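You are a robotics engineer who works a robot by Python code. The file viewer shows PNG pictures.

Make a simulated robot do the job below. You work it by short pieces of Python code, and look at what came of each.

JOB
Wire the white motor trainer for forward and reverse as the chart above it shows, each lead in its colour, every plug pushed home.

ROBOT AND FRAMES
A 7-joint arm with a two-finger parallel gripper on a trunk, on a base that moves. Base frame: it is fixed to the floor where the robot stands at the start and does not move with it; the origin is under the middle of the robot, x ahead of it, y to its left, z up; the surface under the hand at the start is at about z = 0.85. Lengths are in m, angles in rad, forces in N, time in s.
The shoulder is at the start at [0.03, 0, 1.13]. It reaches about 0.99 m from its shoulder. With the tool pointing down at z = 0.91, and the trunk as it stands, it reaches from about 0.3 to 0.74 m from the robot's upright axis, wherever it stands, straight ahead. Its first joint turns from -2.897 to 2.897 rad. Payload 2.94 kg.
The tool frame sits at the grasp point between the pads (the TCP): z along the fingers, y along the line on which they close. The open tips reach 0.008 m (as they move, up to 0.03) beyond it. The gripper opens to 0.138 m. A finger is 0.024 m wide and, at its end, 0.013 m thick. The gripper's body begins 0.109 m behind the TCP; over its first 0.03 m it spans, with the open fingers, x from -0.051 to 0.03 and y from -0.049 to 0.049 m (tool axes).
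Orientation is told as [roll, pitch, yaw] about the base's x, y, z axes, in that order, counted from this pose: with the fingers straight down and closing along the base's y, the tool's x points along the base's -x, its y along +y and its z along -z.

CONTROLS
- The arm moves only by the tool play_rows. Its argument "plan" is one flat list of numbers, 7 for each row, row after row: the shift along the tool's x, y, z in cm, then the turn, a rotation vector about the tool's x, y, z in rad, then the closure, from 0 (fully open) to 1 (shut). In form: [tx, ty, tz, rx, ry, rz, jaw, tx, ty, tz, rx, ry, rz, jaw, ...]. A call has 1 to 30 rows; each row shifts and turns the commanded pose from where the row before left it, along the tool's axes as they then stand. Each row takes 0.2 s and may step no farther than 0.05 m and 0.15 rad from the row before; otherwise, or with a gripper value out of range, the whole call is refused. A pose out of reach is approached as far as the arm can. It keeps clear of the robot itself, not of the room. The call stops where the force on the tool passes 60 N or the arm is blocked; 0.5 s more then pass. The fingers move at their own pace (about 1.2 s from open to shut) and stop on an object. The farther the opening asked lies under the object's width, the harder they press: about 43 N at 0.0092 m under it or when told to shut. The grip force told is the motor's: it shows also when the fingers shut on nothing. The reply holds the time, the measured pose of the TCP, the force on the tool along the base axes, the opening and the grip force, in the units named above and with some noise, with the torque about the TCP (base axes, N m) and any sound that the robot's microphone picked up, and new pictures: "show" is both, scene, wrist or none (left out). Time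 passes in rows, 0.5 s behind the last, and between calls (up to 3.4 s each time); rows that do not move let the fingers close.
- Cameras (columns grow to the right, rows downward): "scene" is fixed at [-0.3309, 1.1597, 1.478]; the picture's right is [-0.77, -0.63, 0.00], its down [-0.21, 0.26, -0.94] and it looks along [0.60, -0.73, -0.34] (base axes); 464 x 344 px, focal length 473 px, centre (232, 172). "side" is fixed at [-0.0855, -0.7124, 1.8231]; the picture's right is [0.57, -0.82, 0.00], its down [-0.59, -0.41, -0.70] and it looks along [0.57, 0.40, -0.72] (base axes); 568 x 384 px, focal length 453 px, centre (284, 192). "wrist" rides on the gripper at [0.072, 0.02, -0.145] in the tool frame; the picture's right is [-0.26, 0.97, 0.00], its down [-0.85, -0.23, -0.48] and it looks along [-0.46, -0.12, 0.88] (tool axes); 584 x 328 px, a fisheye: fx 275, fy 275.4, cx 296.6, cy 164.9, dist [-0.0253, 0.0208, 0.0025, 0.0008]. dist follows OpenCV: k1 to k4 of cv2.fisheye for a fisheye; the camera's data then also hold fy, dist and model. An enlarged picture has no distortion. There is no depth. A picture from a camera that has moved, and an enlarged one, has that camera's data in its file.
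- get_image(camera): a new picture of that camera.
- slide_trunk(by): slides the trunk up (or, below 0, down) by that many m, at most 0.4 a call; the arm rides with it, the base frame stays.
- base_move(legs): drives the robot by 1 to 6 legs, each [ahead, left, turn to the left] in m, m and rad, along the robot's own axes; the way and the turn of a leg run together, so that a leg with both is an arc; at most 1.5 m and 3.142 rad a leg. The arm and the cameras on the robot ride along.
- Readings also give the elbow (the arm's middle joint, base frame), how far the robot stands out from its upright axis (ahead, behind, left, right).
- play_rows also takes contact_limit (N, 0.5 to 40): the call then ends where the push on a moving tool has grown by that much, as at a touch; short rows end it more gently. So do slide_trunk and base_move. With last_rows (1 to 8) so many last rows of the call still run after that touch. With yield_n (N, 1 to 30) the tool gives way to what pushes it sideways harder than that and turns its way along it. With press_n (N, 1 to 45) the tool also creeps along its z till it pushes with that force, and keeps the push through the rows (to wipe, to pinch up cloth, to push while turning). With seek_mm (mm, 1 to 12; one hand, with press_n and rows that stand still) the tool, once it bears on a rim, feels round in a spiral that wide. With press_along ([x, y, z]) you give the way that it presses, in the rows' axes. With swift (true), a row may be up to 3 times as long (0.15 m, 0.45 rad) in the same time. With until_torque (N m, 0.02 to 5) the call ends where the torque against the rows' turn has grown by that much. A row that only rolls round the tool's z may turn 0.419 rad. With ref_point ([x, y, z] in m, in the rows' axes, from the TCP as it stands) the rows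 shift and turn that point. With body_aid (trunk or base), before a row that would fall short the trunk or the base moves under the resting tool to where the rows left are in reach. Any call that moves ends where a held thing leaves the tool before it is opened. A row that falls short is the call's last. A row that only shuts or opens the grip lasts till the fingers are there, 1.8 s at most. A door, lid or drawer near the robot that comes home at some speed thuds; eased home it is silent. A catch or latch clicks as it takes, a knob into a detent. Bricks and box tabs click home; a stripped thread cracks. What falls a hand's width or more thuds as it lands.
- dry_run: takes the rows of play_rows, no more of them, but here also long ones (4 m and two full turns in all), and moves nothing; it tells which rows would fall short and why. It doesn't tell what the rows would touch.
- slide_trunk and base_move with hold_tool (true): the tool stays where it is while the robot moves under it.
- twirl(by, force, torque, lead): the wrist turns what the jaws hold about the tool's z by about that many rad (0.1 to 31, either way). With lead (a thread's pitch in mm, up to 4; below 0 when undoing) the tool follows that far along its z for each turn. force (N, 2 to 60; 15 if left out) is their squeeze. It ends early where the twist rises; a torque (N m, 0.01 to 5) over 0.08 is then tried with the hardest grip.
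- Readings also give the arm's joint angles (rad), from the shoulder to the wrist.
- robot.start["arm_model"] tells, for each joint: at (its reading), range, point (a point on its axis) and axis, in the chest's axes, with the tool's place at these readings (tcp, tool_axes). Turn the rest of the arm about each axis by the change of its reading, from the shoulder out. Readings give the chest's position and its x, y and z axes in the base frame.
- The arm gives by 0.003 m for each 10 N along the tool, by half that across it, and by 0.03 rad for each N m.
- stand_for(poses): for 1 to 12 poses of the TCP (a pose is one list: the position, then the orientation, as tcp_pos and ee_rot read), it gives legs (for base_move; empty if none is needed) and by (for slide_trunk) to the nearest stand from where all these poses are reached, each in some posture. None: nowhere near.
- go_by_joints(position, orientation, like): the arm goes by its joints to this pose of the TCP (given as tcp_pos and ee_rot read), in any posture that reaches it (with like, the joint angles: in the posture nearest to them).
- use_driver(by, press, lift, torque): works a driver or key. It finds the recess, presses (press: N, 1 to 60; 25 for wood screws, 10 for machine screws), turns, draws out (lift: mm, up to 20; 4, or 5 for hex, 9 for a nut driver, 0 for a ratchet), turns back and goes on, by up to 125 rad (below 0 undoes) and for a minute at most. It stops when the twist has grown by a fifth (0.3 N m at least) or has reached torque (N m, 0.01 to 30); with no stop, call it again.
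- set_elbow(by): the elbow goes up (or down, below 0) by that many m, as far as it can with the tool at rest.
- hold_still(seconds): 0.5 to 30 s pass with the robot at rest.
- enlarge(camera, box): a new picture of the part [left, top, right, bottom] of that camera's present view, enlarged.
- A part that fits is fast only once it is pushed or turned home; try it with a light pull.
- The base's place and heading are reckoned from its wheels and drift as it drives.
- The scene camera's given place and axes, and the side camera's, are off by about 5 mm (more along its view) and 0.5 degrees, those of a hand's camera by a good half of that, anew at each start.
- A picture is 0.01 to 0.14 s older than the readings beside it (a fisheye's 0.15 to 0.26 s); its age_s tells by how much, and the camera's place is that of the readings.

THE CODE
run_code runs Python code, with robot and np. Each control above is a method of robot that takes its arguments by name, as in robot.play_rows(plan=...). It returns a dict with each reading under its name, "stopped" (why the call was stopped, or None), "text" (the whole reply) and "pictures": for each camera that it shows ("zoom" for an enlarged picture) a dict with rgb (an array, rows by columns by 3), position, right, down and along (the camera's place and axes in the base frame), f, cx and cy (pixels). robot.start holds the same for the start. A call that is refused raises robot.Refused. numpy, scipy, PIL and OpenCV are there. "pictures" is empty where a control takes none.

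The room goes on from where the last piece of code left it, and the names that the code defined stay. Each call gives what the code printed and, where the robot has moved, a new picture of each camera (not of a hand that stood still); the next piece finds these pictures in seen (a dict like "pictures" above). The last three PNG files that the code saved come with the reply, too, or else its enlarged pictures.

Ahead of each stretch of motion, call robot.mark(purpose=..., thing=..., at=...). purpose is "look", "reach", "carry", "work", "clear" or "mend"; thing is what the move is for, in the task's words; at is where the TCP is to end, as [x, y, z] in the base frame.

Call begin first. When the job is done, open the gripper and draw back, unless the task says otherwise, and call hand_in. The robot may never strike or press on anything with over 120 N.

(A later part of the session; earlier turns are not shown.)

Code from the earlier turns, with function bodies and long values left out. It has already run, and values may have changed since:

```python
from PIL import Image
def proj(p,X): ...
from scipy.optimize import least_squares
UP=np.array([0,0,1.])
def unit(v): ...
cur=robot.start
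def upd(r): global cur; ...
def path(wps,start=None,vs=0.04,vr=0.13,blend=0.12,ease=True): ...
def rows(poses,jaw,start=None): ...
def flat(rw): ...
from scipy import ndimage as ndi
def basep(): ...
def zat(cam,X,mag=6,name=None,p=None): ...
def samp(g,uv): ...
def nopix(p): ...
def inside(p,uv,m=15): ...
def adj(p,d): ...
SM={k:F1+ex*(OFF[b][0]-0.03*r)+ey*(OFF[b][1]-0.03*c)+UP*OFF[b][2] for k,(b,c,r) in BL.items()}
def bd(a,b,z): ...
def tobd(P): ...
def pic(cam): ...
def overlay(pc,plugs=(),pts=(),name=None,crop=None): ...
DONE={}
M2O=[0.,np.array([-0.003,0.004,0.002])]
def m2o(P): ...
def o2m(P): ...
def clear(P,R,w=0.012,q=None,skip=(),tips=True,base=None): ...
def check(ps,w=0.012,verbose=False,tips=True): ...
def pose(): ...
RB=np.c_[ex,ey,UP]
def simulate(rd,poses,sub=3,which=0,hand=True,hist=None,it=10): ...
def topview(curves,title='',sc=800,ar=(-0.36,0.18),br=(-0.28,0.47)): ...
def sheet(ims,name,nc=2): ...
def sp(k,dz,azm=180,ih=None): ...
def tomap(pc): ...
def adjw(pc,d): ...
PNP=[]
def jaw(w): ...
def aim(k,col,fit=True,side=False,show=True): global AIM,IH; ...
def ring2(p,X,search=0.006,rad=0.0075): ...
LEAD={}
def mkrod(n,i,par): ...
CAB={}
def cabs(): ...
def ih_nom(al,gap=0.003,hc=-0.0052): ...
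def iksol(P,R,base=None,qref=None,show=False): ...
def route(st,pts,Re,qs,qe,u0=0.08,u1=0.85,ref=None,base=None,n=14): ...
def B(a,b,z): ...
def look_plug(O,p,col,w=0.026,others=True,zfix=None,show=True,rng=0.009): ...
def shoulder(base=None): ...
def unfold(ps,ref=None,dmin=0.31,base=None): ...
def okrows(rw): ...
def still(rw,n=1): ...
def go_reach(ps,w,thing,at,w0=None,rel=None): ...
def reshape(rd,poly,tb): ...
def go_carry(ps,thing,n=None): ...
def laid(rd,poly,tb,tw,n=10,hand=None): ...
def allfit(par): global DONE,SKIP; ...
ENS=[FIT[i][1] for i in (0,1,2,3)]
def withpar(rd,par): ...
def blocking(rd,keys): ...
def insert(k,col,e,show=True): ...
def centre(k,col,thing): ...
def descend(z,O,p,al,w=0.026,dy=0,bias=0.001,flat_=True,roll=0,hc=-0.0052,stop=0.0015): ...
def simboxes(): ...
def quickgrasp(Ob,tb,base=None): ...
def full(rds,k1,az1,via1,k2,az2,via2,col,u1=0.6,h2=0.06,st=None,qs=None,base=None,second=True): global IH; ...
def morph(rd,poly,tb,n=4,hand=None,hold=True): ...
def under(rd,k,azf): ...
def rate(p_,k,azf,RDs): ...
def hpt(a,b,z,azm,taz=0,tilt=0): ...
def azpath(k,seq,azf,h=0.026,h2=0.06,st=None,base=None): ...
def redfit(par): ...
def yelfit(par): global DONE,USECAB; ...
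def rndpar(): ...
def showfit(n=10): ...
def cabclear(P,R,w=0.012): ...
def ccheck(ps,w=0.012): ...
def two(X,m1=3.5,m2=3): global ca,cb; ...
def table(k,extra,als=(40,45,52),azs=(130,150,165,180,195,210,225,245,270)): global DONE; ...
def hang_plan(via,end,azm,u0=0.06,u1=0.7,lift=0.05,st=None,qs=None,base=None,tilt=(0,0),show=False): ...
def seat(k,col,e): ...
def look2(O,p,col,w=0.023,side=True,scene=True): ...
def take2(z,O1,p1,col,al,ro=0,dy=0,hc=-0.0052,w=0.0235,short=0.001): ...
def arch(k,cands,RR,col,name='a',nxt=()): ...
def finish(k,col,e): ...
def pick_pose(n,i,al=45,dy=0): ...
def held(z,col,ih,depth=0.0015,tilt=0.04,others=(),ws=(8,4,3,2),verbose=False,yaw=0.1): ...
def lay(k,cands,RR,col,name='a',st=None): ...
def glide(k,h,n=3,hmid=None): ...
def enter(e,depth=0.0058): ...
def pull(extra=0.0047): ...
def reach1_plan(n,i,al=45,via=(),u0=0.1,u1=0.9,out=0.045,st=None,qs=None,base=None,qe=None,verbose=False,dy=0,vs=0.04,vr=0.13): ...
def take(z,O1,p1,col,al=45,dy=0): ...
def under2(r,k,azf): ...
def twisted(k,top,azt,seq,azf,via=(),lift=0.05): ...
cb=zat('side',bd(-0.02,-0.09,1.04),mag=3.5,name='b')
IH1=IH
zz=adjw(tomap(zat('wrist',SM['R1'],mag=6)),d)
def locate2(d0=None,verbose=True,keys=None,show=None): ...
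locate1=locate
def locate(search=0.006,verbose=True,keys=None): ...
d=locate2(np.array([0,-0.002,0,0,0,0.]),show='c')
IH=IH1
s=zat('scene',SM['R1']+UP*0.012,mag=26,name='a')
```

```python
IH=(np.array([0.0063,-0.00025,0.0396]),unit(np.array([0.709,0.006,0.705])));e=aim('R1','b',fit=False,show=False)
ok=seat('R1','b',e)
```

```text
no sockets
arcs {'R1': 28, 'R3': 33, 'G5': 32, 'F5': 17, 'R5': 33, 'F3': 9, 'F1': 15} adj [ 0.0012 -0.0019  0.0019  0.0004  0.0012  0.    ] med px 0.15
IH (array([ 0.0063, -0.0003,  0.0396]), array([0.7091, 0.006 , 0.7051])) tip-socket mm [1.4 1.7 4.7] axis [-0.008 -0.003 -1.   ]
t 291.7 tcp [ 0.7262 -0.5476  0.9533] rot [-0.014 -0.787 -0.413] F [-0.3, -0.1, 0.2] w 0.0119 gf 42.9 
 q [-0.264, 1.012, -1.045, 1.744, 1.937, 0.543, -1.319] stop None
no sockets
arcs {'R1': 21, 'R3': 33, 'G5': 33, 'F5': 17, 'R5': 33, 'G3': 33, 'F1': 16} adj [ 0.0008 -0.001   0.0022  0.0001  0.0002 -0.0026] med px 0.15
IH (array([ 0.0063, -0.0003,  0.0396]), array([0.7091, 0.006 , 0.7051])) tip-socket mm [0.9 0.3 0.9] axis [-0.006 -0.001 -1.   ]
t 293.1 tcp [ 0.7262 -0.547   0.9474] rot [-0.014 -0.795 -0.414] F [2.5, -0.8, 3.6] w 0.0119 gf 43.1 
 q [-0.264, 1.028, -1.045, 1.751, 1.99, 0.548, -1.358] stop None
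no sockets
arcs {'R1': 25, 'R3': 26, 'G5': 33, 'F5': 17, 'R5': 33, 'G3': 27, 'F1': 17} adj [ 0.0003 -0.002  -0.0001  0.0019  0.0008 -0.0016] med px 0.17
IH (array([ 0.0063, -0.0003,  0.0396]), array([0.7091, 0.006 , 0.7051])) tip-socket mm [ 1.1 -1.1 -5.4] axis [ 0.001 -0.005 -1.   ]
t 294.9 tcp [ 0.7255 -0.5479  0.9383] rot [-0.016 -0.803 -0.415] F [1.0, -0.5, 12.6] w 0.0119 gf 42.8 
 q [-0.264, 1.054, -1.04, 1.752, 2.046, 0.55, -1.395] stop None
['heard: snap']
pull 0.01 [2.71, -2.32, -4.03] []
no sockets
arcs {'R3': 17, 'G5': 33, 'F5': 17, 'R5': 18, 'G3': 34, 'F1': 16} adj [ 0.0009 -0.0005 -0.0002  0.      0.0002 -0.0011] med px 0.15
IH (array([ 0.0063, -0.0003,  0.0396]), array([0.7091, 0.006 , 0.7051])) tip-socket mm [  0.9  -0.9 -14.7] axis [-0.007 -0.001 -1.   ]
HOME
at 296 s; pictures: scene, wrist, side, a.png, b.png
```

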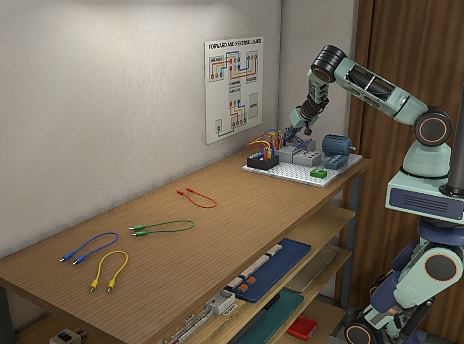

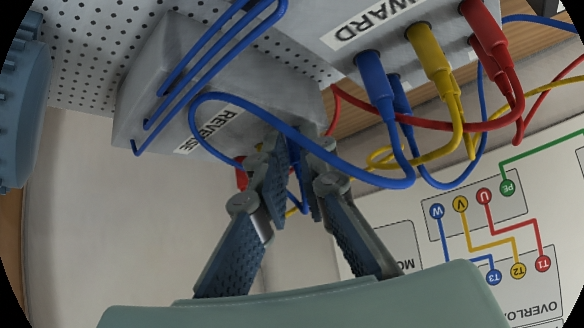

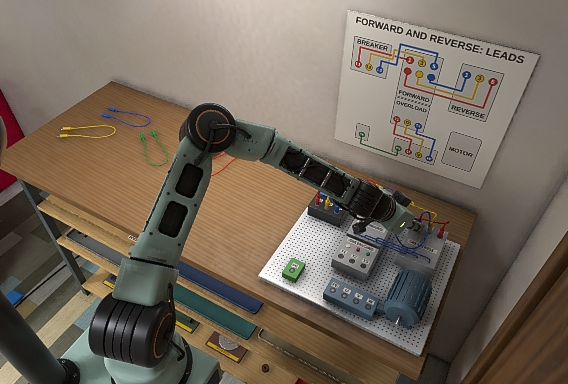

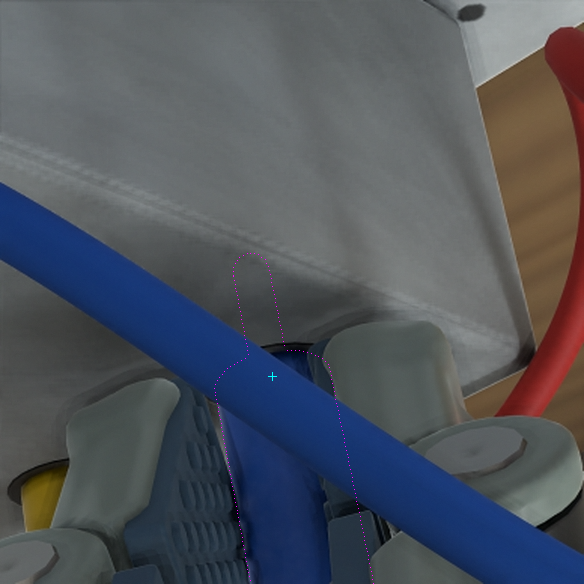

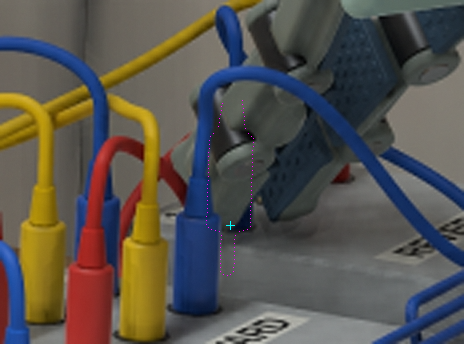

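```python
print({k:v for k,v in cur.items() if k not in('pictures','text')});print(basep(),tobd(o2m(np.r_[basep()[:2],0])))
D0=dict(DONE)
def table(k,extra,als=(45,54),azs=(70,90,110,130,150,170,185,200,225)):
    global DONE
    DONE=dict(D0);DONE.update({x:'x' for x in extra});print(k,extra)
    for al in als:
        out=[]
        for a_ in azs:
            P,R=sp(k,-0.0005,a_,ih_nom(al));own={'G':'fwd','R':'rev','T':'ovl'}.get(k[0],'pe' if k=='PE' else 'mb')
            c=clear(P,R,0.012,skip=(own,));c2=clear(P,R,0.012,tips=False);c=min(c,c2)
            out.append('%d:%.0f%s/%.2f'%(a_,c[0]*1e3,c[1][-5:],np.linalg.norm(P-R[:,2]*0.272-shoulder())))
        print('  ',al,' '.join(out))
    DONE=dict(D0)
table('T3',[]);table('W',['T3']);table('T2',['T3','W']);table('V',['T3','W','T2']);table('T1',['T3','W','T2','V']);table('U',['T3','W','T2','V','T1']);table('PE',['T3','W','T2','V','T1','U']);table('PM',['T3','W','T2','V','T1','U','PE'])
two(bd(-0.05,0.95,0.85),2.5,2.8)
```

```text
{'stopped': None, 'clock': 295.8, 'tcp_pos': [0.7259, -0.548, 0.9387], 'ee_rot': [-0.015, -0.784, -0.419], 'ft_force': [1.0, -0.9, -4.9], 'mean force': [2.71, -2.32, -4.03], 'moment': [-0.09, -0.01, 0.01], 'grip_width': 0.0119, 'grasp_force': 42.9, 'joint angles': [-0.258, 1.038, -1.033, 1.744, 1.988, 0.543, -1.351], 'elbow': [0.3782, -0.2111, 1.3022], "joints allow a turn about the tool's z of": [5.585, -2.269], 'trunk travel left (down, up)': [-0.353, 0.101], 'robot x, y, heading': [0.0412, -0.3066, 0.124], 'stands out': [0.686, 0.283, 0.283, 0.353], 'chest position': [0.0421, -0.3052, 1.1319], 'chest axes': [[0.9929, 0.1187, -0.0008], [-0.1187, 0.9929, 0.0005], [0.0008, -0.0004, 1.0]]}
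(0.0421, -0.3052, np.float64(0.11898410385740427), 1.1319) [-0.6764  0.1828 -0.0015]
T3 []
   45 70:7btn/0.54 90:12btn/0.47 110:14btn/0.40 130:17btn/0.34 150:20btn/0.31 170:25btn/0.33 185:27ovl/0.36 200:18motor/0.41 225:7motor/0.51
   54 70:7btn/0.55 90:12btn/0.47 110:14btn/0.39 130:18btn/0.32 150:20ovl/0.29 170:22ovl/0.31 185:24ovl/0.35 200:11motor/0.41 225:-4motor/0.51
W ['T3']
   45 70:15motor/0.46 90:21motor/0.38 110:17motor/0.31 130:10motor/0.27 150:7motor/0.27 170:6motor/0.30 185:5motor/0.35 200:-1motor/0.41 225:-7motor/0.50
   54 70:15motor/0.47 90:20mb/0.38 110:17motor/0.30 130:10motor/0.25 150:7motor/0.24 170:6motor/0.29 185:6motor/0.35 200:0motor/0.41 225:-8motor/0.51
T2 ['T3', 'W']
   45 70:7btn/0.54 90:12btn/0.47 110:14btn/0.39 130:10lugT3/0.33 150:5lugT3/0.30 170:4lugT3/0.31 185:4lugT3/0.34 200:2lugT3/0.39 225:-5lugT3/0.48
   54 70:7btn/0.55 90:12btn/0.47 110:14btn/0.39 130:10lugT3/0.31 150:5lugT3/0.27 170:4lugT3/0.29 185:4lugT3/0.33 200:2lugT3/0.38 225:-4lugT3/0.49
V ['T3', 'W', 'T2']
   45 70:16plugW/0.45 90:19plugW/0.38 110:16plugW/0.31 130:10plugW/0.26 150:5plugW/0.24 170:4plugW/0.28 185:4plugW/0.33 200:2plugW/0.38 225:-5plugW/0.47
   54 70:16plugW/0.46 90:19plugW/0.38 110:16plugW/0.30 130:10plugW/0.24 150:5plugW/0.22 170:4plugW/0.26 185:4plugW/0.32 200:2plugW/0.38 225:-4plugW/0.49
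T1 ['T3', 'W', 'T2', 'V']
   45 70:10btn/0.54 90:13btn/0.47 110:16btn/0.39 130:10lugT2/0.33 150:5lugT2/0.29 170:4lugT2/0.29 185:4lugT2/0.32 200:2lugT2/0.37 225:-5lugT2/0.46
   54 70:10btn/0.56 90:13btn/0.47 110:16lugT2/0.39 130:10lugT2/0.31 150:5lugT2/0.27 170:4lugT2/0.27 185:4lugT2/0.31 200:2lugT2/0.36 225:-4lugT2/0.47
U ['T3', 'W', 'T2', 'V', 'T1']
   45 70:16plugV/0.45 90:19plugV/0.38 110:16plugV/0.30 130:10plugV/0.25 150:5plugV/0.23 170:4plugV/0.26 185:4plugV/0.30 200:2plugV/0.35 225:-5plugV/0.45
   54 70:16plugV/0.46 90:19plugV/0.38 110:16plugV/0.30 130:10plugV/0.23 150:5plugV/0.20 170:4plugV/0.24 185:4plugV/0.29 200:2plugV/0.35 225:-4plugV/0.46
PE ['T3', 'W', 'T2', 'V', 'T1', 'U']
   45 70:22board/0.47 90:22board/0.40 110:22board/0.33 130:22board/0.25 150:22board/0.20 170:22board/0.18 185:22board/0.20 200:22board/0.24 225:22board/0.34
   54 70:20pe/0.49 90:22board/0.41 110:22board/0.33 130:22pe/0.25 150:22pe/0.18 170:22board/0.16 185:22board/0.19 200:22board/0.24 225:22pe/0.34
PM ['T3', 'W', 'T2', 'V', 'T1', 'U', 'PE']
   45 70:16plugU/0.45 90:19plugU/0.38 110:16plugU/0.30 130:10plugU/0.24 150:5plugU/0.21 170:4plugU/0.23 185:4plugU/0.28 200:2plugU/0.33 225:-5plugU/0.42
   54 70:16plugU/0.46 90:19plugU/0.38 110:16plugU/0.30 130:10plugU/0.22 150:5plugU/0.19 170:4plugU/0.22 185:4plugU/0.27 200:2plugU/0.33 225:-4plugU/0.43
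at 296 s; pictures: a.png, b.png
```

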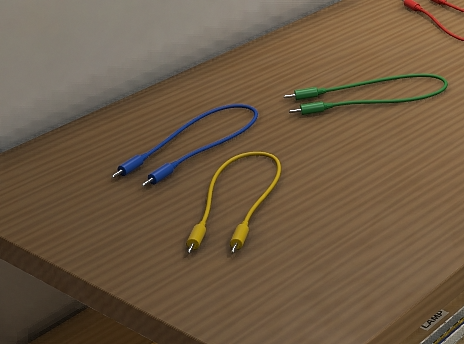

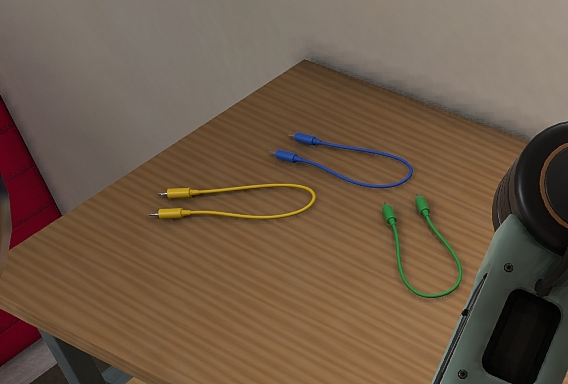

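```python
def base_at(a,b):
    X=m2o(bd(a,b,0));bp=basep();return (X[0],X[1],bp[2],bp[3])
def leg_to(bt):
    bp=basep();d=np.array(bt[:2])-np.array(bp[:2]);c,s=np.cos(bp[2]),np.sin(bp[2]);return [float(c*d[0]+s*d[1]),float(-s*d[0]+c*d[1]),0.0]
S2=base_at(-0.672,0.68);S3=base_at(-0.674,0.37);print(S2,leg_to(S2),S3)
for n_,i in [('bC',0),('bC',1),('yC',0),('yC',1)]:
    P,R=pick_pose(n_,i,45);print(n_,i,np.linalg.norm(P-R[:,2]*0.272-shoulder(S2)).round(3),iksol(P,R,base=S2))
for n_,i in [('rC',0),('rC',1),('gA',0),('gA',1)]:
    P,R=pick_pose(n_,i,45);print(n_,i,np.linalg.norm(P-R[:,2]*0.272-shoulder(S3)).round(3),iksol(P,R,base=S3))
ih=ih_nom(45)
for k,azs in [('T3',(185,205,220)),('T2',(185,)),('T1',(185,)),('W',(110,130,150)),('U',(110,130,150)),('PE',(130,180,230)),('PM',(110,150,180))]:
    for a_ in azs:
        P,R=sp(k,0,a_,ih);print(k,a_,np.linalg.norm(P-R[:,2]*0.272-shoulder(S3)).round(3),iksol(P,R,base=S3,qref=np.array([0,0.8,-0.4,1.5,0.5,0.8,-0.5])).round(2))
overlay(cb,LEAD['bC']+LEAD['yC']+LEAD['gA'],name='b')
```

```text
(np.float64(-0.0018093095370107495), np.float64(0.19007698361505687), np.float64(0.11898410385740427), 1.1319) [0.015192279531395202, 0.4969874370700796, 0.0] (np.float64(0.026297292105594394), np.float64(-0.11865270226581842), np.float64(0.11898410385740427), 1.1319)
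bC 0 0.733 None
bC 1 0.688 [-0.3389  1.3609 -0.6078  0.7307  1.4204  1.4383  1.1484]
yC 0 0.68 [-0.5255  1.3458 -0.6734  0.8037  1.3577  1.6488  0.8807]
yC 1 0.638 [-0.6226  1.2437 -0.7364  1.1208  1.3807  1.6288  0.7149]
rC 0 0.564 [-0.8251  1.1171 -0.7843  1.5081  0.5505  0.1436 -2.7168]
rC 1 0.541 [-0.5812  0.948  -0.4503  1.6122  1.7286 -0.1504  2.1255]
gA 0 0.565 [-0.6245  0.9527 -0.2405  1.5065  1.7639  0.4537  1.1832]
gA 1 0.585 [-0.5533  0.9956 -0.2433  1.4121  1.6322  0.5014  1.278 ]
T3 185 0.515 [ 0.77  0.79 -0.43  1.72  1.48  0.97 -2.2 ]
T3 205 0.588 [ 1.24  0.91  0.19  1.4   0.79  0.98 -2.03]
T3 220 0.644 [ 1.04  1.05 -0.14  1.08  0.91  1.37 -2.16]
T2 185 0.489 [ 0.72  0.74 -0.43  1.82  1.52  0.94 -2.26]
T1 185 0.463 [ 0.68  0.69 -0.43  1.92  1.57  0.91 -2.31]
W 110 0.409 [ 0.23  0.69 -0.64  2.11  0.16 -0.23  0.46]
W 130 0.394 [ 1.43  0.63  0.55  2.17  0.43 -0.41 -0.68]
W 150 0.418 [ 1.78  0.76  0.78  2.08 -0.08 -0.16 -0.7 ]
U 110 0.37 [-0.03  0.69 -0.79  2.24  0.17 -0.25  0.58]
U 130 0.347 [ 0.79  0.49 -0.07  2.32  0.01 -0.45  0.04]
U 150 0.365 [ 1.7   0.65  0.72  2.26 -0.16 -0.29 -0.51]
Traceback (most recent call last):
  File "code229", line 13, in <module>
    P,R=sp(k,0,a_,ih);print(k,a_,np.linalg.norm(P-R[:,2]*0.272-shoulder(S3)).round(3),iksol(P,R,base=S3,qref=np.array([0,0.8,-0.4,1.5,0.5,0.8,-0.5])).round(2))
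                                                                                      ^^^^^^^^^^^^^^^^^^^^^^^^^^^^^^^^^^^^^^^^^^^^^^^^^^^^^^^^^^^^^^^^^^^^^
AttributeError: 'NoneType' object has no attribute 'round'
at 296 s; pictures: none, as the robot has not moved
```

```python
def travel_plan(n,i,bt,via,al=45,u0=0.1,u1=0.95,out=(0.04,0.02),h=0.07,vs=0.045,vr=0.14,qe=None):
    bp=basep();Pg,Rg=pick_pose(n,i,al);Ph=Pg+UP*h-Rg[:,2]*0.02-np.r_[np.array(bt[:2])-np.array(bp[:2]),0];st=pose();qs=np.array(cur['joint angles'])
    qe=iksol(Ph,Rg,show=True) if qe is None else qe
    w=route(st,[st[0]-st[1][:,2]*out[0]+UP*out[1]]+[B(*v) for v in via]+[Ph],Rg,qs,qe,u0,u1,n=24)
    ps=path(unfold(w),blend=0.06,start=st,vs=vs,vr=vr);check(ps[1:],0.026,verbose=True);return ps,Pg,Rg
CAB['b2']=(np.array([(-0.03,-0.06,0.942),(-0.035,-0.065,0.962),(-0.05,-0.10,0.95),(-0.062,-0.14,0.925),(-0.055,-0.18,0.912),(-0.025,-0.19,0.93),(0.005,-0.17,0.965),(0.003,-0.145,0.965),(0,-0.138,0.942)]),'b')
ps,Pg,Rg=travel_plan('bC',1,S2,[(-0.06,-0.08,1.05),(-0.06,0.2,1.06)])
print([tobd(o2m(P)).round(3).tolist() for P,R in ps]);print([cabclear(P,R,0.026)[:2] for P,R in ps])
rw=rows(ps,jaw(0.026));print(okrows(rw),len(rw),robot.dry_run(plan=flat(rw[:30]))['text'])
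```

```text
3.95 [-0.19  1.17 -0.22  0.75  1.01  1.39  1.27]
    5.24 [0.05 1.2  0.48 0.75 0.36 1.24 1.46]
    7.61 [-0.08  1.17  0.09  0.75 -2.41 -1.31 -1.8 ]
rows 18 ik 0.0001 q_end [-0.35  1.24 -0.68  0.75  1.42  1.55  1.21] max dq 0.21 min clear 0 (0.0317, 'plugG5', (0.012, 0.026, 0.03)) end (0.0825, 'table', (-0.012, -0.013, 0.03))
[-0.33  0.87 -1.09  1.84  1.82  0.55 -1.27] (0.0317, 'plugG5', (0.012, 0.026, 0.03))
[-0.34  0.76 -1.11  1.86  1.66  0.61 -1.14] (0.0567, 'plugG5', (0.012, 0.026, 0.03))
[-0.34  0.69 -1.12  1.86  1.55  0.71 -1.01] (0.0732, 'plugG5', (0.012, -0.013, 0.03))
[-0.34  0.66 -1.11  1.86  1.48  0.8  -0.89] (0.075, 'plugG5', (0.012, -0.026, 0.03))
[-0.35  0.64 -1.09  1.85  1.44  0.88 -0.77] (0.075, 'plugG1', (0.012, -0.026, 0.03))
[-0.35  0.63 -1.07  1.83  1.41  0.96 -0.64] (0.0783, 'plugG1', (0.0, -0.026, 0.03))
[-0.36  0.63 -1.05  1.81  1.38  1.04 -0.51] (0.0785, 'plugL3', (0.012, -0.026, 0.03))
[-0.37  0.63 -1.03  1.78  1.35  1.12 -0.37] (0.0808, 'plugL2', (0.012, -0.026, 0.03))
[-0.37  0.64 -1.    1.75  1.34  1.19 -0.23] (0.0814, 'plugL1', (-0.012, -0.026, 0.03))
[-0.38  0.66 -0.97  1.7   1.33  1.26 -0.09] (0.0891, 'plugL1', (-0.012, -0.026, 0.03))
[-0.38  0.71 -0.93  1.64  1.33  1.33  0.06] (0.1082, 'plugL1', (-0.012, -0.026, 0.03))
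[-0.38  0.77 -0.88  1.56  1.34  1.39  0.21] (0.1274, 'plugL1', (-0.014, -0.033, -0.007))
[-0.37  0.84 -0.83  1.46  1.36  1.44  0.37] (0.1292, 'plugL1', (-0.051, -0.05, -0.109))
[-0.37  0.92 -0.79  1.33  1.37  1.48  0.55] (0.1254, 'table', (-0.012, -0.026, 0.03))
[-0.36  1.01 -0.75  1.19  1.38  1.52  0.75] (0.1136, 'table', (-0.012, -0.026, 0.03))
[-0.35  1.1  -0.72  1.02  1.4   1.55  0.96] (0.1019, 'table', (-0.012, -0.026, 0.03))
[-0.34  1.2  -0.69  0.83  1.41  1.56  1.16] (0.0883, 'wall', (0.0, 0.0, -0.272))
[-0.35  1.24 -0.68  0.75  1.42  1.55  1.21] (0.0825, 'table', (-0.012, -0.013, 0.03))
[[-0.027, -0.119, 0.956], [-0.042, -0.106, 0.993], [-0.053, -0.091, 1.026], [-0.059, -0.068, 1.046], [-0.06, -0.037, 1.052], [-0.06, -0.002, 1.053], [-0.06, 0.033, 1.054], [-0.06, 0.069, 1.055], [-0.06, 0.105, 1.057], [-0.06, 0.142, 1.058], [-0.059, 0.18, 1.058], [-0.055, 0.217, 1.052], [-0.047, 0.253, 1.04], [-0.038, 0.291, 1.027], [-0.029, 0.329, 1.012], [-0.02, 0.368, 0.998], [-0.01, 0.408, 0.984], [-0.001, 0.447, 0.969], [0.004, 0.467, 0.962]]
[(0.006, 'b2'), (0.02, 'b2'), (0.037, 'y2'), (0.054, 'b2'), (0.058, 'b2'), (0.057, 'r2'), (0.063, 'r2'), (0.065, 'b1'), (0.061, 'y1'), (0.064, 'r1'), (0.077, 'r1'), (0.101, 'r1'), (0.121, 'r1'), (0.116, 'r1'), (0.12, 'r1'), (0.137, 'r1'), (0.156, 'r1'), (0.182, 'r1'), (0.192, 'r1')]
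True 19 every row is in reach
at 296 s; pictures: scene, wrist, side
```

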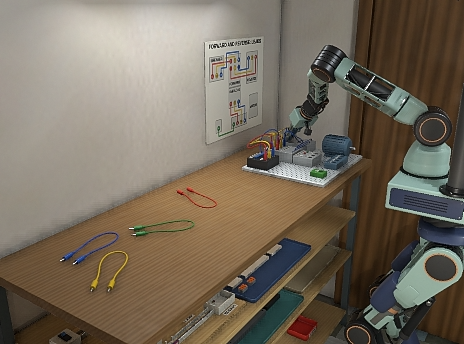

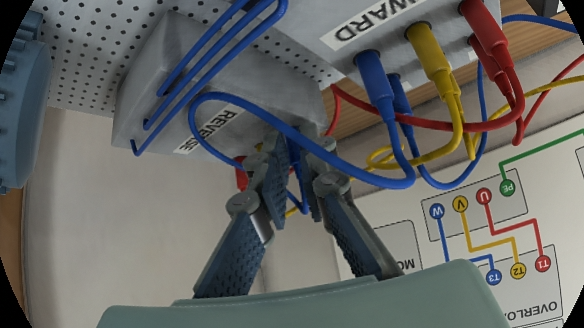

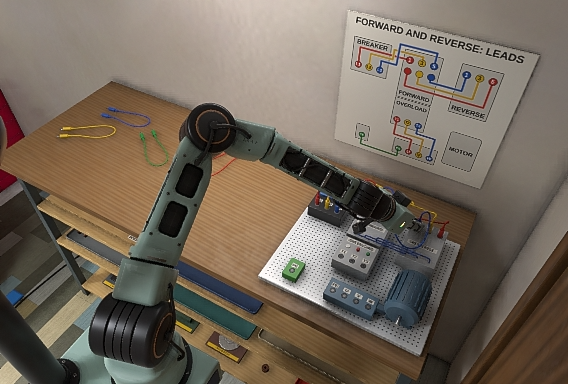

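```python
go_reach(ps,0.026,'blue lead for overload to motor, first plug',Pg,w0=0.0182,rel='blue lead, plug in REVERSE 1')
ca=zat('scene',bd(-0.03,-0.08,0.94),mag=7,name='b');cb=zat('side',bd(-0.03,-0.08,0.94),mag=4.5,name='c')
```

```text
t 301.6 tcp [0.6899 0.0448 0.9643] rot [-0.001  0.784 -1.329] F [-0.1, -0.6, 0.3] w 0.0254 gf 0.1 
 q [-0.347, 1.239, -0.679, 0.756, 1.419, 1.543, 1.213] stop None
at 302 s; pictures: scene, wrist, side, b.png, c.png
```

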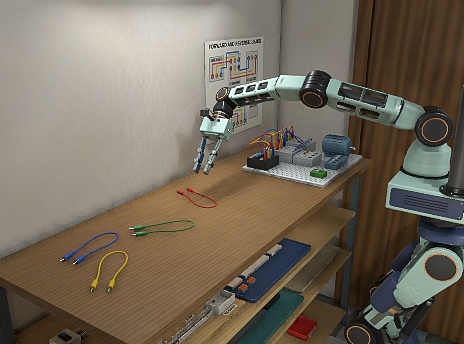

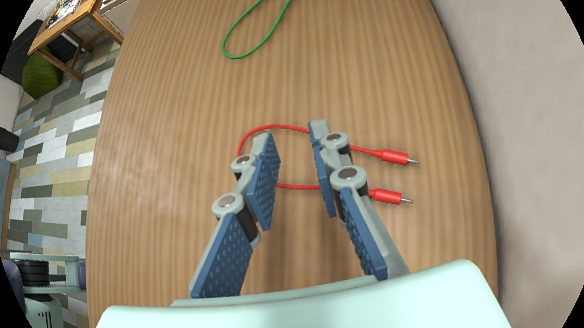

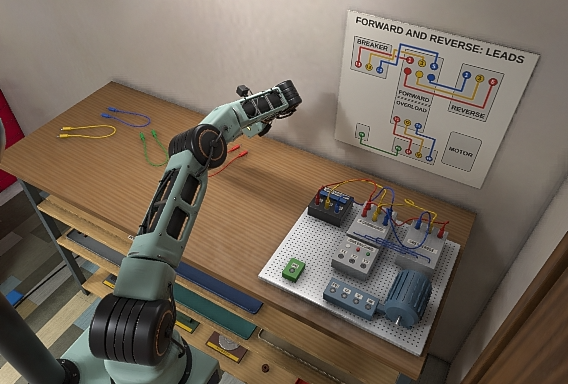

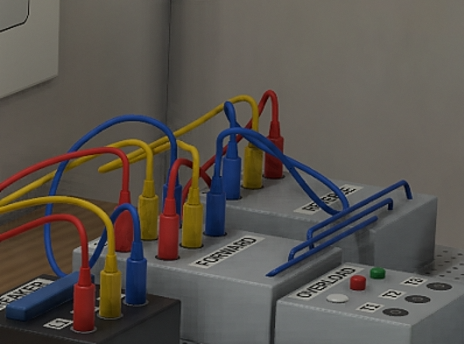

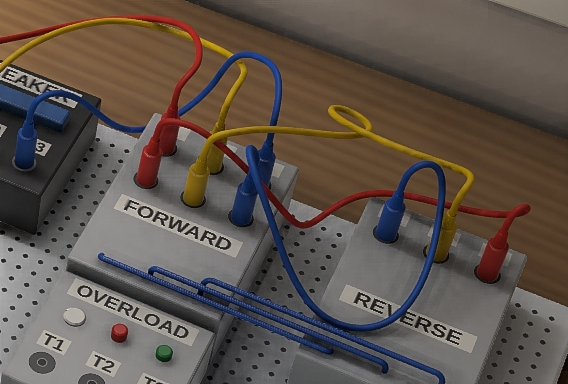

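```python
robot.mark(purpose='reach',thing='blue lead for overload to motor, first plug',at=list(map(float,Pg)))
leg=leg_to(S2);print(leg)
r=upd(robot.base_move(legs=[leg]));print(r['text']);print(basep(),S2)
```

```text
[0.01716626865325476, 0.49665073698576107, 0.0]
clock: 306.3
tcp_pos: [0.6483, 0.5443, 0.9654]
ee_rot: [0.0, 0.784, -1.322]
ft_force: [-0.1, 1.0, -0.6]
moment: [-0.03, -0.01, -0.01]
grip_width: 0.0254
grasp_force: 0.1
joint angles: [-0.349, 1.237, -0.679, 0.761, 1.419, 1.541, 1.21]
elbow: [0.3513, 0.3347, 1.2239]
trunk travel left (down, up): [-0.353, 0.101]
robot x, y, heading: [-0.0009, 0.1918, 0.122]
stands out: [0.756, 0.283, 0.303, 0.283]
chest position: [-0.0002, 0.1909, 1.1323]
chest axes: [[0.9923, 0.1237, 0.0002], [-0.1237, 0.9923, -0.0002], [-0.0002, 0.0002, 1.0]]
(-0.0002, 0.1909, np.float64(0.12402009422314135), 1.1323) (np.float64(-0.0018093095370107495), np.float64(0.19007698361505687), np.float64(0.11898410385740427), 1.1319)
at 306 s; pictures: scene, wrist, side
```

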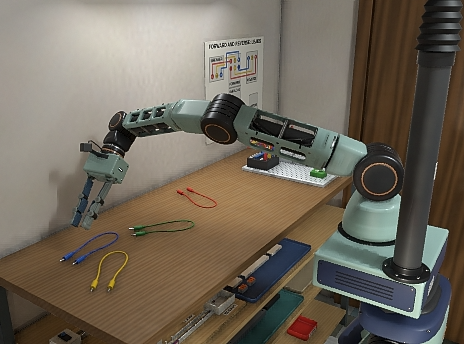

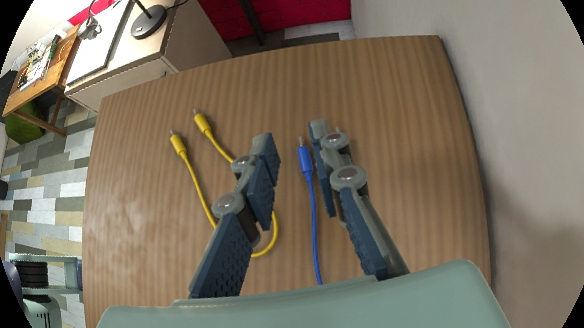

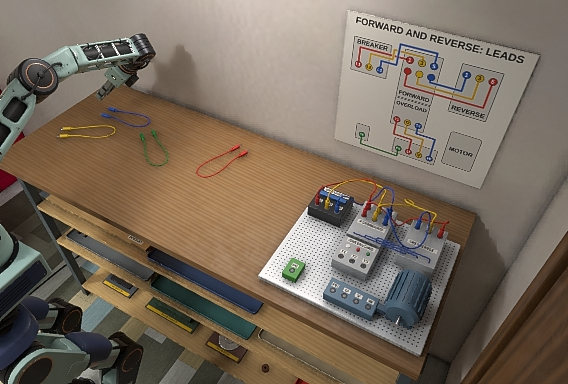

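```python
z,O1,p1=look_plug(*LEAD['bC'][1],'b',rng=0.015)
if abs(O1[2]-0.8545)<0.006:
    v=unit(O1-z['position']);O1=O1+v*(0.8542-O1[2])/v[2]*0.6
    descend(z,O1,p1,45,stop=0.018,bias=0)
    z,O1,p1=look_plug(O1,p1,'b')
```

```text
plug [0.6342 0.5902 0.8551] [-0.2521  0.9677 -0.0017] n [123] med 0.08 {}
seen-map mm [-4.6  7.4  1.7] az 99.1 el -0.1 fk-cam tool mm [ 0.4 -1.2 -1.8]
t 307.4 tcp [0.6379 0.5609 0.898 ] rot [ 0.004  0.786 -1.311] F [0.4, 0.5, 1.1] w 0.0254 gf 0.2 
 q [-0.37, 1.312, -0.628, 0.792, 1.428, 1.452, 1.136] stop None
plug [0.6351 0.5911 0.854 ] [-0.2548  0.967  -0.0035] n [147] med 0.47 {}
seen-map mm [ 1.1  0.7 -0.6] az 99.3 el -0.2 fk-cam tool mm [ 0.1 -0.4  0.4]
at 307 s; pictures: scene, wrist, side, a.png
```

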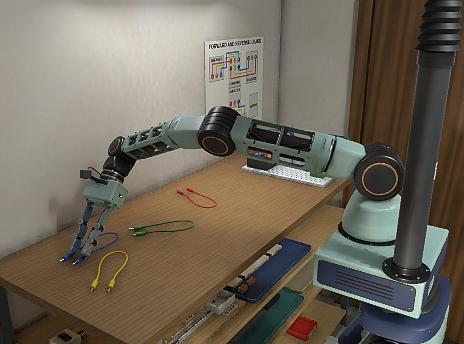

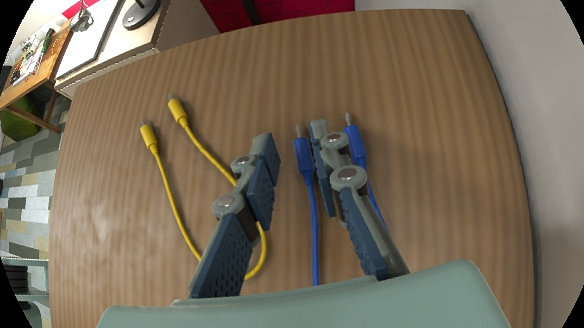

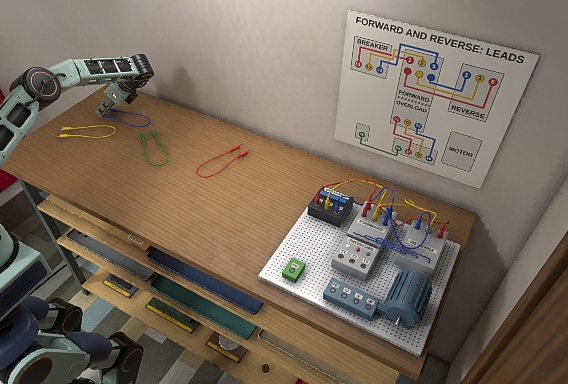

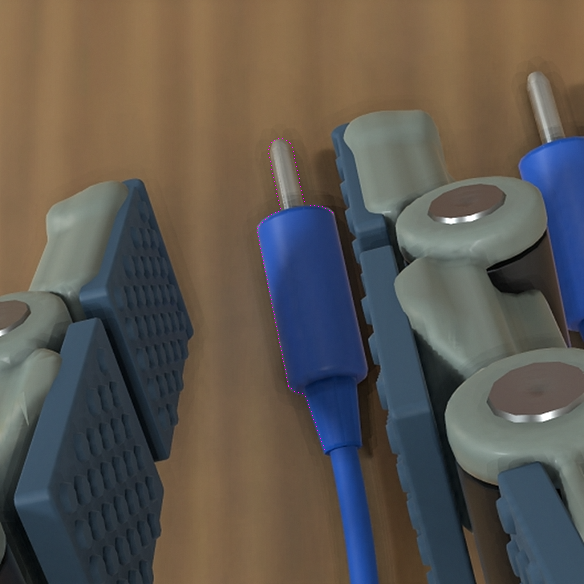

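```python
ok=take(z,O1,p1,'b')
```

```text
t 308.4 tcp [0.6449 0.5575 0.88  ] rot [ 0.004  0.785 -1.311] F [1.9, 0.5, 0.4] w 0.0254 gf 0.1 
 q [-0.344, 1.363, -0.616, 0.73, 1.426, 1.442, 1.145] stop None
plug [0.6338 0.5923 0.8531] [-0.2488  0.9685  0.0055] n [240] med 0.37 {}
seen-map mm [-1.1  1.3 -0.9] az 98.9 el 0.3 fk-cam tool mm [ 0.2 -2.1 -2.3]
remaining mm [-3.2  1.8 -1.9] rot [-0.001  0.003 -0.003]
t 309.3 tcp [0.6384 0.5593 0.8789] rot [ 0.     0.787 -1.312] F [0.3, -0.9, 2.4] w 0.0119 gf 42.9 
 q [-0.354, 1.353, -0.614, 0.757, 1.428, 1.436, 1.131] stop None
plug [0.634  0.5908 0.8533] [-0.2544  0.9671  0.0008] n [138] med 0.01 {}
IH (array([ 0.0059, -0.0004,  0.0399]), array([ 0.7072, -0.0017,  0.707 ])) nominal (array([0.0058, 0.    , 0.0399]), array([0.7071, 0.    , 0.7071]))
at 309 s; pictures: scene, wrist, side, a.png
```

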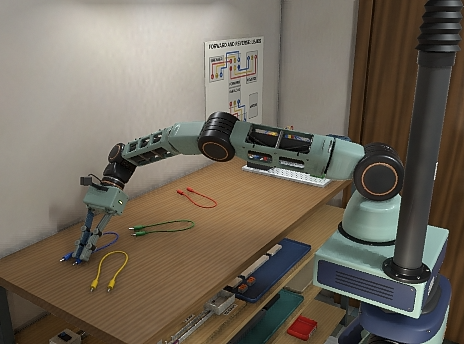

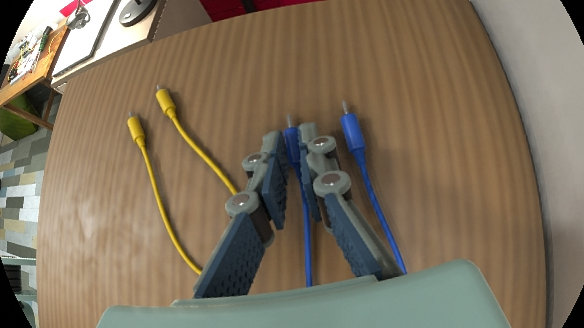

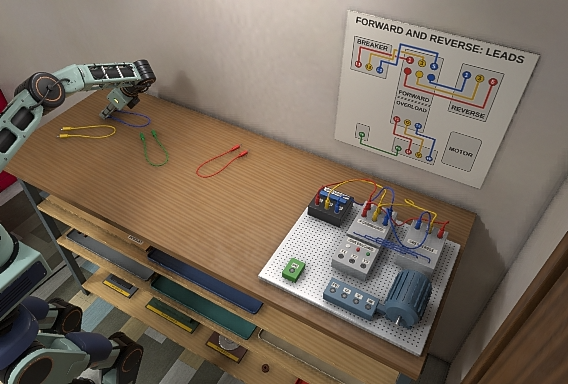

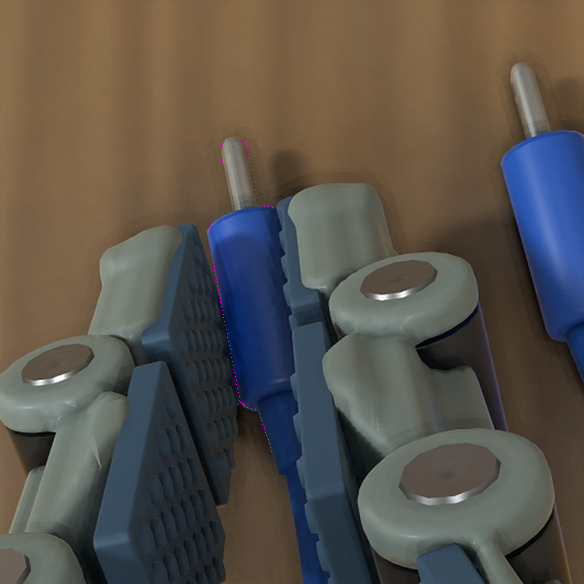

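```python
bp=basep();S3=base_at(-0.674,0.37);off=np.r_[np.array(bp[:2])-np.array(S3[:2]),0];dab=off@RB;print(dab)
RD=[mkrod('bC',1,p) for p in ENS];st0=pose()
def sim_from(rd,st0,n,i,ps):
    r=rd.copy();r.dt=0.2;h=[];d=st0[0]+st0[1]@IH[0]-m2o(LEAD[n][i][0]);simulate(r,[(st0[0]-d,st0[1])]+[(P-d*max(0,1-j/4),R) for j,(P,R) in enumerate(ps)]+[ps[-1]]*4,sub=2,it=8,hist=h);return r,np.array([x[-1] for x in h])
HANG=np.array([-0.2,0.085,1.16])
ps1=hang_plan([(-0.01,0.97,1.04),(-0.05,0.89,1.215),(-0.15,0.62,1.21)],tuple(HANG+dab),250,u0=0.3,u1=0.98,lift=0.04,show=True);check(ps1[1:],verbose=True)
wd=[np.linalg.norm(P-R[:,2]*0.272-shoulder()).round(3).item() for P,R in ps1];print(wd,len(ps1))
R1_=[]
for rd in RD:
    r,h=sim_from(rd,st0,'bC',1,ps1);R1_.append(r);O,t=r.free();print((O-dab).round(3),t.round(2),'bulge',(r.nodes()[8]-dab-HANG).round(3))
print(h.round(3)[3:20])
print('yellow loop',mkrod('yC',0,ENS[0]).nodes()[6:16:2].round(3))
```

```text
[0.0029 0.3103 0.    ]
    4.07 [ 1.19  0.76  0.52  0.94  0.38  1.81 -1.9 ]
rows 29 ik 0.002 q_end [ 0.73  0.75 -0.47  0.94  0.93  2.01 -2.17] max dq 0.19 min clear 0 (0.0563, 'table', (-0.012, -0.019, 0.03)) end (0.3131, 'table', (0.012, -0.019, 0.03))
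[-0.36  1.25 -0.64  0.81  1.4   1.49  1.16] (0.0563, 'table', (-0.012, -0.019, 0.03))
[-0.36  1.19 -0.65  0.83  1.38  1.54  1.18] (0.0854, 'wall', (0.0, 0.0, -0.272))
[-0.35  1.13 -0.67  0.83  1.37  1.59  1.21] (0.0872, 'wall', (0.0, 0.0, -0.272))
[-0.33  1.08 -0.68  0.82  1.35  1.64  1.24] (0.0902, 'wall', (0.0, 0.0, -0.272))
[-0.32  1.03 -0.7   0.82  1.33  1.69  1.26] (0.0955, 'wall', (0.0, 0.0, -0.272))
[-0.3   0.97 -0.71  0.83  1.32  1.74  1.24] (0.104, 'wall', (0.0, 0.0, -0.272))
[-0.29  0.91 -0.71  0.85  1.31  1.77  1.17] (0.1146, 'wall', (0.0, 0.0, -0.272))
[-0.27  0.86 -0.71  0.86  1.31  1.8   1.07] (0.1257, 'wall', (-0.051, 0.05, -0.165))
[-0.25  0.81 -0.71  0.88  1.31  1.82  0.95] (0.132, 'wall', (-0.051, 0.05, -0.165))
[-0.23  0.77 -0.71  0.93  1.3   1.84  0.8 ] (0.1406, 'wall', (-0.051, 0.05, -0.165))
[-0.21  0.72 -0.72  1.    1.29  1.85  0.62] (0.1516, 'wall', (-0.051, 0.05, -0.165))
[-0.19  0.69 -0.73  1.07  1.27  1.86  0.43] (0.1649, 'wall', (-0.051, 0.05, -0.165))
[-0.16  0.66 -0.73  1.14  1.25  1.87  0.24] (0.1786, 'wall', (-0.051, 0.05, -0.109))
[-0.12  0.63 -0.74  1.19  1.24  1.88  0.06] (0.193, 'wall', (-0.051, 0.05, -0.109))
[-0.08  0.61 -0.74  1.23  1.22  1.9  -0.12] (0.2085, 'wall', (-0.051, 0.05, -0.109))
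[-0.04  0.6  -0.74  1.25  1.2   1.91 -0.3 ] (0.2251, 'wall', (-0.051, 0.05, -0.109))
[ 0.    0.59 -0.74  1.27  1.18  1.93 -0.47] (0.2425, 'wall', (-0.051, 0.05, -0.109))
[ 0.05  0.58 -0.75  1.28  1.17  1.95 -0.63] (0.2569, 'wall', (-0.051, -0.05, -0.109))
[ 0.1   0.57 -0.75  1.29  1.15  1.97 -0.8 ] (0.2633, 'wall', (-0.051, -0.05, -0.109))
[ 0.15  0.58 -0.74  1.29  1.13  1.98 -0.96] (0.2695, 'wall', (-0.051, -0.05, -0.109))
[ 0.2   0.59 -0.74  1.27  1.12  2.   -1.12] (0.2754, 'wall', (-0.051, -0.05, -0.109))
[ 0.26  0.6  -0.73  1.25  1.1   2.01 -1.28] (0.2812, 'wall', (-0.051, -0.05, -0.109))
[ 0.33  0.61 -0.69  1.23  1.08  2.01 -1.43] (0.2878, 'wall', (-0.051, -0.05, -0.109))
[ 0.4   0.62 -0.66  1.2   1.06  2.01 -1.58] (0.2955, 'wall', (-0.051, -0.05, -0.109))
[ 0.46  0.64 -0.63  1.17  1.03  2.01 -1.73] (0.3041, 'wall', (-0.051, -0.05, -0.109))
[ 0.52  0.66 -0.61  1.12  1.01  2.01 -1.87] (0.3137, 'wall', (-0.051, -0.05, -0.109))
[ 0.59  0.69 -0.57  1.07  0.99  2.01 -2.01] (0.321, 'table', (0.012, -0.019, 0.03))
[ 0.67  0.72 -0.53  1.    0.96  2.01 -2.13] (0.3166, 'table', (0.012, -0.019, 0.03))
[ 0.73  0.75 -0.47  0.94  0.93  2.01 -2.17] (0.3131, 'table', (0.012, -0.019, 0.03))
[0.684, 0.68, 0.678, 0.678, 0.678, 0.679, 0.677, 0.676, 0.673, 0.671, 0.665, 0.656, 0.645, 0.635, 0.627, 0.62, 0.615, 0.612, 0.609, 0.609, 0.609, 0.612, 0.615, 0.619, 0.625, 0.631, 0.637, 0.645, 0.655, 0.663] 30
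[-0.15   0.089  0.9  ] [ 0.02 -0.04 -1.  ] bulge [ 0.052 -0.011 -0.037]
[-0.156  0.086  0.892] [-0.01 -0.05 -1.  ] bulge [ 0.037 -0.009 -0.042]
[-0.148  0.096  0.904] [-0.02 -0.03 -1.  ] bulge [ 0.055 -0.011 -0.033]
[-0.161  0.086  0.889] [ 0.03 -0.04 -1.  ] bulge [ 0.037 -0.008 -0.045]
[[ 0.046  1.028  0.813]
 [ 0.048  1.028  0.829]
 [ 0.05   1.027  0.836]
 [ 0.052  1.025  0.836]
 [ 0.045  1.007  0.848]
 [ 0.023  0.957  0.848]
 [-0.001  0.887  0.848]
 [-0.017  0.831  0.858]
 [-0.021  0.804  0.867]
 [-0.026  0.777  0.868]
 [-0.032  0.752  0.87 ]
 [-0.039  0.727  0.873]
 [-0.045  0.703  0.876]
 [-0.052  0.679  0.88 ]
 [-0.06   0.656  0.884]
 [-0.068  0.633  0.888]
 [-0.076  0.611  0.892]]
yellow loop [[-0.038  0.968  0.854]
 [-0.029  0.937  0.854]
 [-0.041  0.909  0.854]
 [-0.072  0.906  0.854]
 [-0.095  0.928  0.854]]
at 309 s; pictures: none, as the robot has not moved
```

```python
def lift_path(seq,lift=0.04,vs=0.047,vr=0.14):
    st=pose();w=path([(st[0]+UP*lift,st[1])]+[hpt(*s) for s in seq],vs=0.015,vr=0.045,blend=0.08)
    return path(unfold(w,IH[0]),blend=0.02,vs=vs,vr=vr)
H2=HANG+dab
ps1=lift_path([(0.0,0.965,1.185,175),(-0.10,0.68,1.19,215),(*H2,243)]);check(ps1[1:],verbose=True)
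wd=[np.linalg.norm(P-R[:,2]*0.272-shoulder()).round(3).item() for P,R in ps1];print(wd,len(ps1))
R1_=[]
for rd in RD:
    r,h=sim_from(rd,st0,'bC',1,ps1);R1_.append(r);O,t=r.free();print((O-dab).round(3),t.round(2),'bulge',(r.nodes()[8]-dab-HANG).round(3))
print(h.round(3)[5:22])
def moved(r,d):
    r=r.copy();P,R=ps1[-1];simulate(r,[(P-d*t,R) for t in np.linspace(0,1,12)]+[(P-d,R)]*3,sub=2,it=8);return r
R2_=[moved(r,off) for r in R1_];stH=(ps1[-1][0]-off,ps1[-1][1])
def lay(k,cands,RR,col,name='a',st=None,base=None):
    ims=[];out=[];st=st or pose()
    for seq,azf in cands:
        p2=path(path([hpt(*s) for s in seq]+[sp(k,0.026,azf)],vs=0.02,vr=0.06,start=st),blend=0.03,start=st);rs=[];print(seq,azf,len(p2),max(np.linalg.norm(P-R[:,2]*0.272-shoulder(base)) for P,R in p2).round(3))
        for rd in RR:
            r=rd.copy();simulate(r,[st]+p2+[sp(k,0,azf)]*3,sub=2,it=8);rs.append(r);O,t=r.free();print('   ',O.round(3),t.round(2),np.round(quickgrasp(O,t,base)[:3],3),round(under(r,k,azf),3))
        ims.append(topview(cabs()+[(r.nodes(),col,2) for r in rs]));out.append((p2,rs))
    sheet(ims,name);return out
LY=lay('T3',[([(-0.215,0.11,1.115,243),(-0.2,0.0,1.06,238),(-0.185,-0.05,0.98,225)],218),
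 ([(-0.215,0.11,1.115,243),(-0.22,0.02,1.03,238,90,20),(-0.2,-0.04,0.97,225,90,25)],218),
 ([(-0.225,0.12,1.115,243),(-0.23,0.04,1.02,238),(-0.21,-0.02,0.96,225)],218),
 ([(-0.215,0.11,1.115,225),(-0.2,0.0,1.06,205),(-0.185,-0.05,0.98,195)],190)],R2_,'b',st=stH,base=S3)
```

```text
rows 28 ik 0.0001 q_end [-1.6  -0.95 -1.83  1.09 -0.12  1.64 -1.52] max dq 0.2 min clear 0 (0.0532, 'table', (-0.012, -0.019, 0.03)) end (0.3131, 'table', (0.012, -0.019, 0.03))
[-0.41  1.24 -0.67  0.81  1.36  1.47  1.12] (0.0532, 'table', (-0.012, -0.019, 0.03))
[-0.46  1.18 -0.72  0.83  1.3   1.46  1.06] (0.0729, 'table', (-0.012, -0.019, 0.03))
[-0.52  1.13 -0.78  0.86  1.24  1.44  1.01] (0.0928, 'table', (-0.012, -0.019, 0.03))
[-0.58  1.08 -0.83  0.89  1.17  1.42  0.95] (0.1063, 'wall', (-0.051, 0.05, -0.109))
[-0.64  1.04 -0.88  0.92  1.11  1.39  0.89] (0.1122, 'wall', (-0.051, 0.05, -0.109))
[-0.71  1.   -0.93  0.96  1.04  1.36  0.83] (0.12, 'wall', (-0.051, 0.05, -0.109))
[-0.78  0.96 -0.98  0.99  0.97  1.32  0.77] (0.1294, 'wall', (-0.051, 0.05, -0.109))
[-0.85  0.92 -1.03  1.03  0.91  1.27  0.7 ] (0.1403, 'wall', (-0.051, 0.05, -0.109))
[-0.93  0.89 -1.08  1.08  0.84  1.22  0.64] (0.1525, 'wall', (-0.051, 0.05, -0.109))
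[-1.01  0.86 -1.13  1.13  0.78  1.15  0.57] (0.1567, 'wall', (-0.012, 0.019, 0.03))
[-1.09  0.83 -1.18  1.18  0.72  1.08  0.51] (0.1579, 'wall', (-0.012, 0.019, 0.03))
[-1.17  0.8  -1.23  1.24  0.66  1.    0.44] (0.1593, 'wall', (-0.012, 0.019, 0.03))
[-1.25  0.78 -1.28  1.3   0.6   0.91  0.37] (0.1609, 'wall', (-0.012, 0.019, 0.03))
[-1.34  0.74 -1.32  1.38  0.55  0.81  0.28] (0.1643, 'wall', (-0.012, 0.019, 0.03))
[-1.4   0.6  -1.33  1.55  0.52  0.67  0.1 ] (0.1772, 'wall', (-0.012, -0.019, 0.03))
[-1.43  0.42 -1.33  1.7   0.49  0.57 -0.1 ] (0.1896, 'wall', (-0.012, -0.019, 0.03))
[-1.43  0.24 -1.33  1.81  0.45  0.51 -0.29] (0.2022, 'wall', (-0.012, -0.019, 0.03))
[-1.41  0.06 -1.33  1.88  0.4   0.5  -0.46] (0.2153, 'wall', (-0.012, -0.019, 0.03))
[-1.39 -0.09 -1.37  1.91  0.37  0.55 -0.65] (0.2287, 'wall', (-0.012, -0.019, 0.03))
[-1.39 -0.23 -1.43  1.9   0.33  0.63 -0.81] (0.2424, 'wall', (-0.012, -0.019, 0.03))
[-1.39 -0.36 -1.49  1.87  0.26  0.73 -0.94] (0.2563, 'wall', (-0.012, -0.019, 0.03))
[-1.39 -0.46 -1.55  1.82  0.2   0.84 -1.04] (0.2701, 'wall', (-0.012, -0.019, 0.03))
[-1.4  -0.56 -1.61  1.75  0.14  0.95 -1.13] (0.2838, 'wall', (-0.012, -0.019, 0.03))
[-1.42 -0.65 -1.67  1.65  0.08  1.08 -1.22] (0.2978, 'wall', (-0.012, -0.019, 0.03))
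[-1.45 -0.74 -1.72  1.53  0.03  1.22 -1.31] (0.312, 'wall', (-0.012, -0.019, 0.03))
[-1.5  -0.82 -1.77  1.38 -0.03  1.38 -1.39] (0.32, 'table', (0.012, -0.019, 0.03))
[-1.56 -0.9  -1.81  1.2  -0.09  1.54 -1.47] (0.3154, 'table', (0.012, -0.019, 0.03))
[-1.6  -0.95 -1.83  1.09 -0.12  1.64 -1.52] (0.3131, 'table', (0.012, -0.019, 0.03))
[0.683, 0.68, 0.677, 0.674, 0.67, 0.666, 0.662, 0.657, 0.651, 0.644, 0.636, 0.627, 0.618, 0.607, 0.591, 0.555, 0.52, 0.493, 0.475, 0.467, 0.468, 0.478, 0.49, 0.509, 0.532, 0.56, 0.591, 0.625, 0.642] 29
[-0.169  0.116  0.907] [ 0.03  0.07 -1.  ] bulge [ 0.048  0.035 -0.03 ]
[-0.167  0.107  0.895] [ 0.05 -0.01 -1.  ] bulge [ 0.042  0.012 -0.038]
[-0.172  0.118  0.912] [ 0.03  0.03 -1.  ] bulge [ 0.051  0.035 -0.026]
[-0.174  0.108  0.892] [ 0.05  0.05 -1.  ] bulge [ 0.036  0.019 -0.042]
[[ 0.043  1.029  0.846]
 [ 0.043  1.029  0.847]
 [ 0.044  1.028  0.848]
 [ 0.044  1.028  0.848]
 [ 0.045  1.027  0.839]
 [ 0.045  1.027  0.846]
 [ 0.044  1.011  0.848]
 [ 0.042  0.953  0.855]
 [ 0.04   0.944  0.878]
 [ 0.037  0.94   0.901]
 [ 0.026  0.913  0.909]
 [ 0.011  0.877  0.909]
 [-0.004  0.839  0.909]
 [-0.018  0.801  0.909]
 [-0.034  0.763  0.909]
 [-0.05   0.724  0.91 ]
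 [-0.066  0.685  0.909]]
[(-0.215, 0.11, 1.115, 243), (-0.2, 0.0, 1.06, 238), (-0.185, -0.05, 0.98, 225)] 218 9 0.659
    [-0.174  0.123  0.867] [-0.59  0.8  -0.12] [ 0.012 52.     0.   ] 0.031
    [-0.171  0.106  0.867] [-0.66  0.69 -0.28] [ 0.015 45.     0.   ] 0.031
    [-0.175  0.122  0.867] [-0.55  0.8  -0.23] [ 0.015 45.     0.   ] 0.032
    [-0.175  0.106  0.867] [-0.72  0.67 -0.19] [ 0.012 52.     0.   ] 0.03
[(-0.215, 0.11, 1.115, 243), (-0.22, 0.02, 1.03, 238, 90, 20), (-0.2, -0.04, 0.97, 225, 90, 25)] 218 11 0.637
    [-0.174  0.121  0.867] [-0.59  0.8  -0.13] [ 0.012 52.     0.   ] 0.031
    [-0.171  0.112  0.867] [-0.73  0.65 -0.22] [ 0.012 52.     0.   ] 0.031
    [-0.174  0.121  0.867] [-0.59  0.78 -0.22] [ 0.015 45.     0.   ] 0.032
    [-0.174  0.108  0.867] [-0.76  0.63 -0.18] [ 0.012 52.     0.   ] 0.031
[(-0.225, 0.12, 1.115, 243), (-0.23, 0.04, 1.02, 238), (-0.21, -0.02, 0.96, 225)] 218 10 0.637
    [-0.18   0.126  0.867] [-0.61  0.78 -0.14] [ 0.012 52.     0.   ] 0.031
    [-0.17   0.112  0.867] [-0.75  0.61 -0.26] [ 0.012 52.     0.   ] 0.031
    [-0.182  0.131  0.867] [-0.6   0.77 -0.2 ] [ 0.015 45.     0.   ] 0.031
    [-0.178  0.114  0.867] [-0.77  0.61 -0.18] [ 0.012 52.     0.   ] 0.03
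[(-0.215, 0.11, 1.115, 225), (-0.2, 0.0, 1.06, 205), (-0.185, -0.05, 0.98, 195)] 190 10 0.622
    [-0.175  0.119  0.867] [-0.55  0.82 -0.15] [ 0.012 52.     0.   ] 0.031
    [-0.164  0.102  0.867] [-0.52  0.85 -0.11] [ 0.009 60.     0.   ] 0.031
    [-0.174  0.119  0.867] [-0.36  0.9  -0.26] [ 0.015 45.     0.   ] 0.032
    [-0.171  0.106  0.867] [-0.48  0.85 -0.2 ] [ 0.012 52.     0.   ] 0.032
at 309 s; pictures: a.png
```

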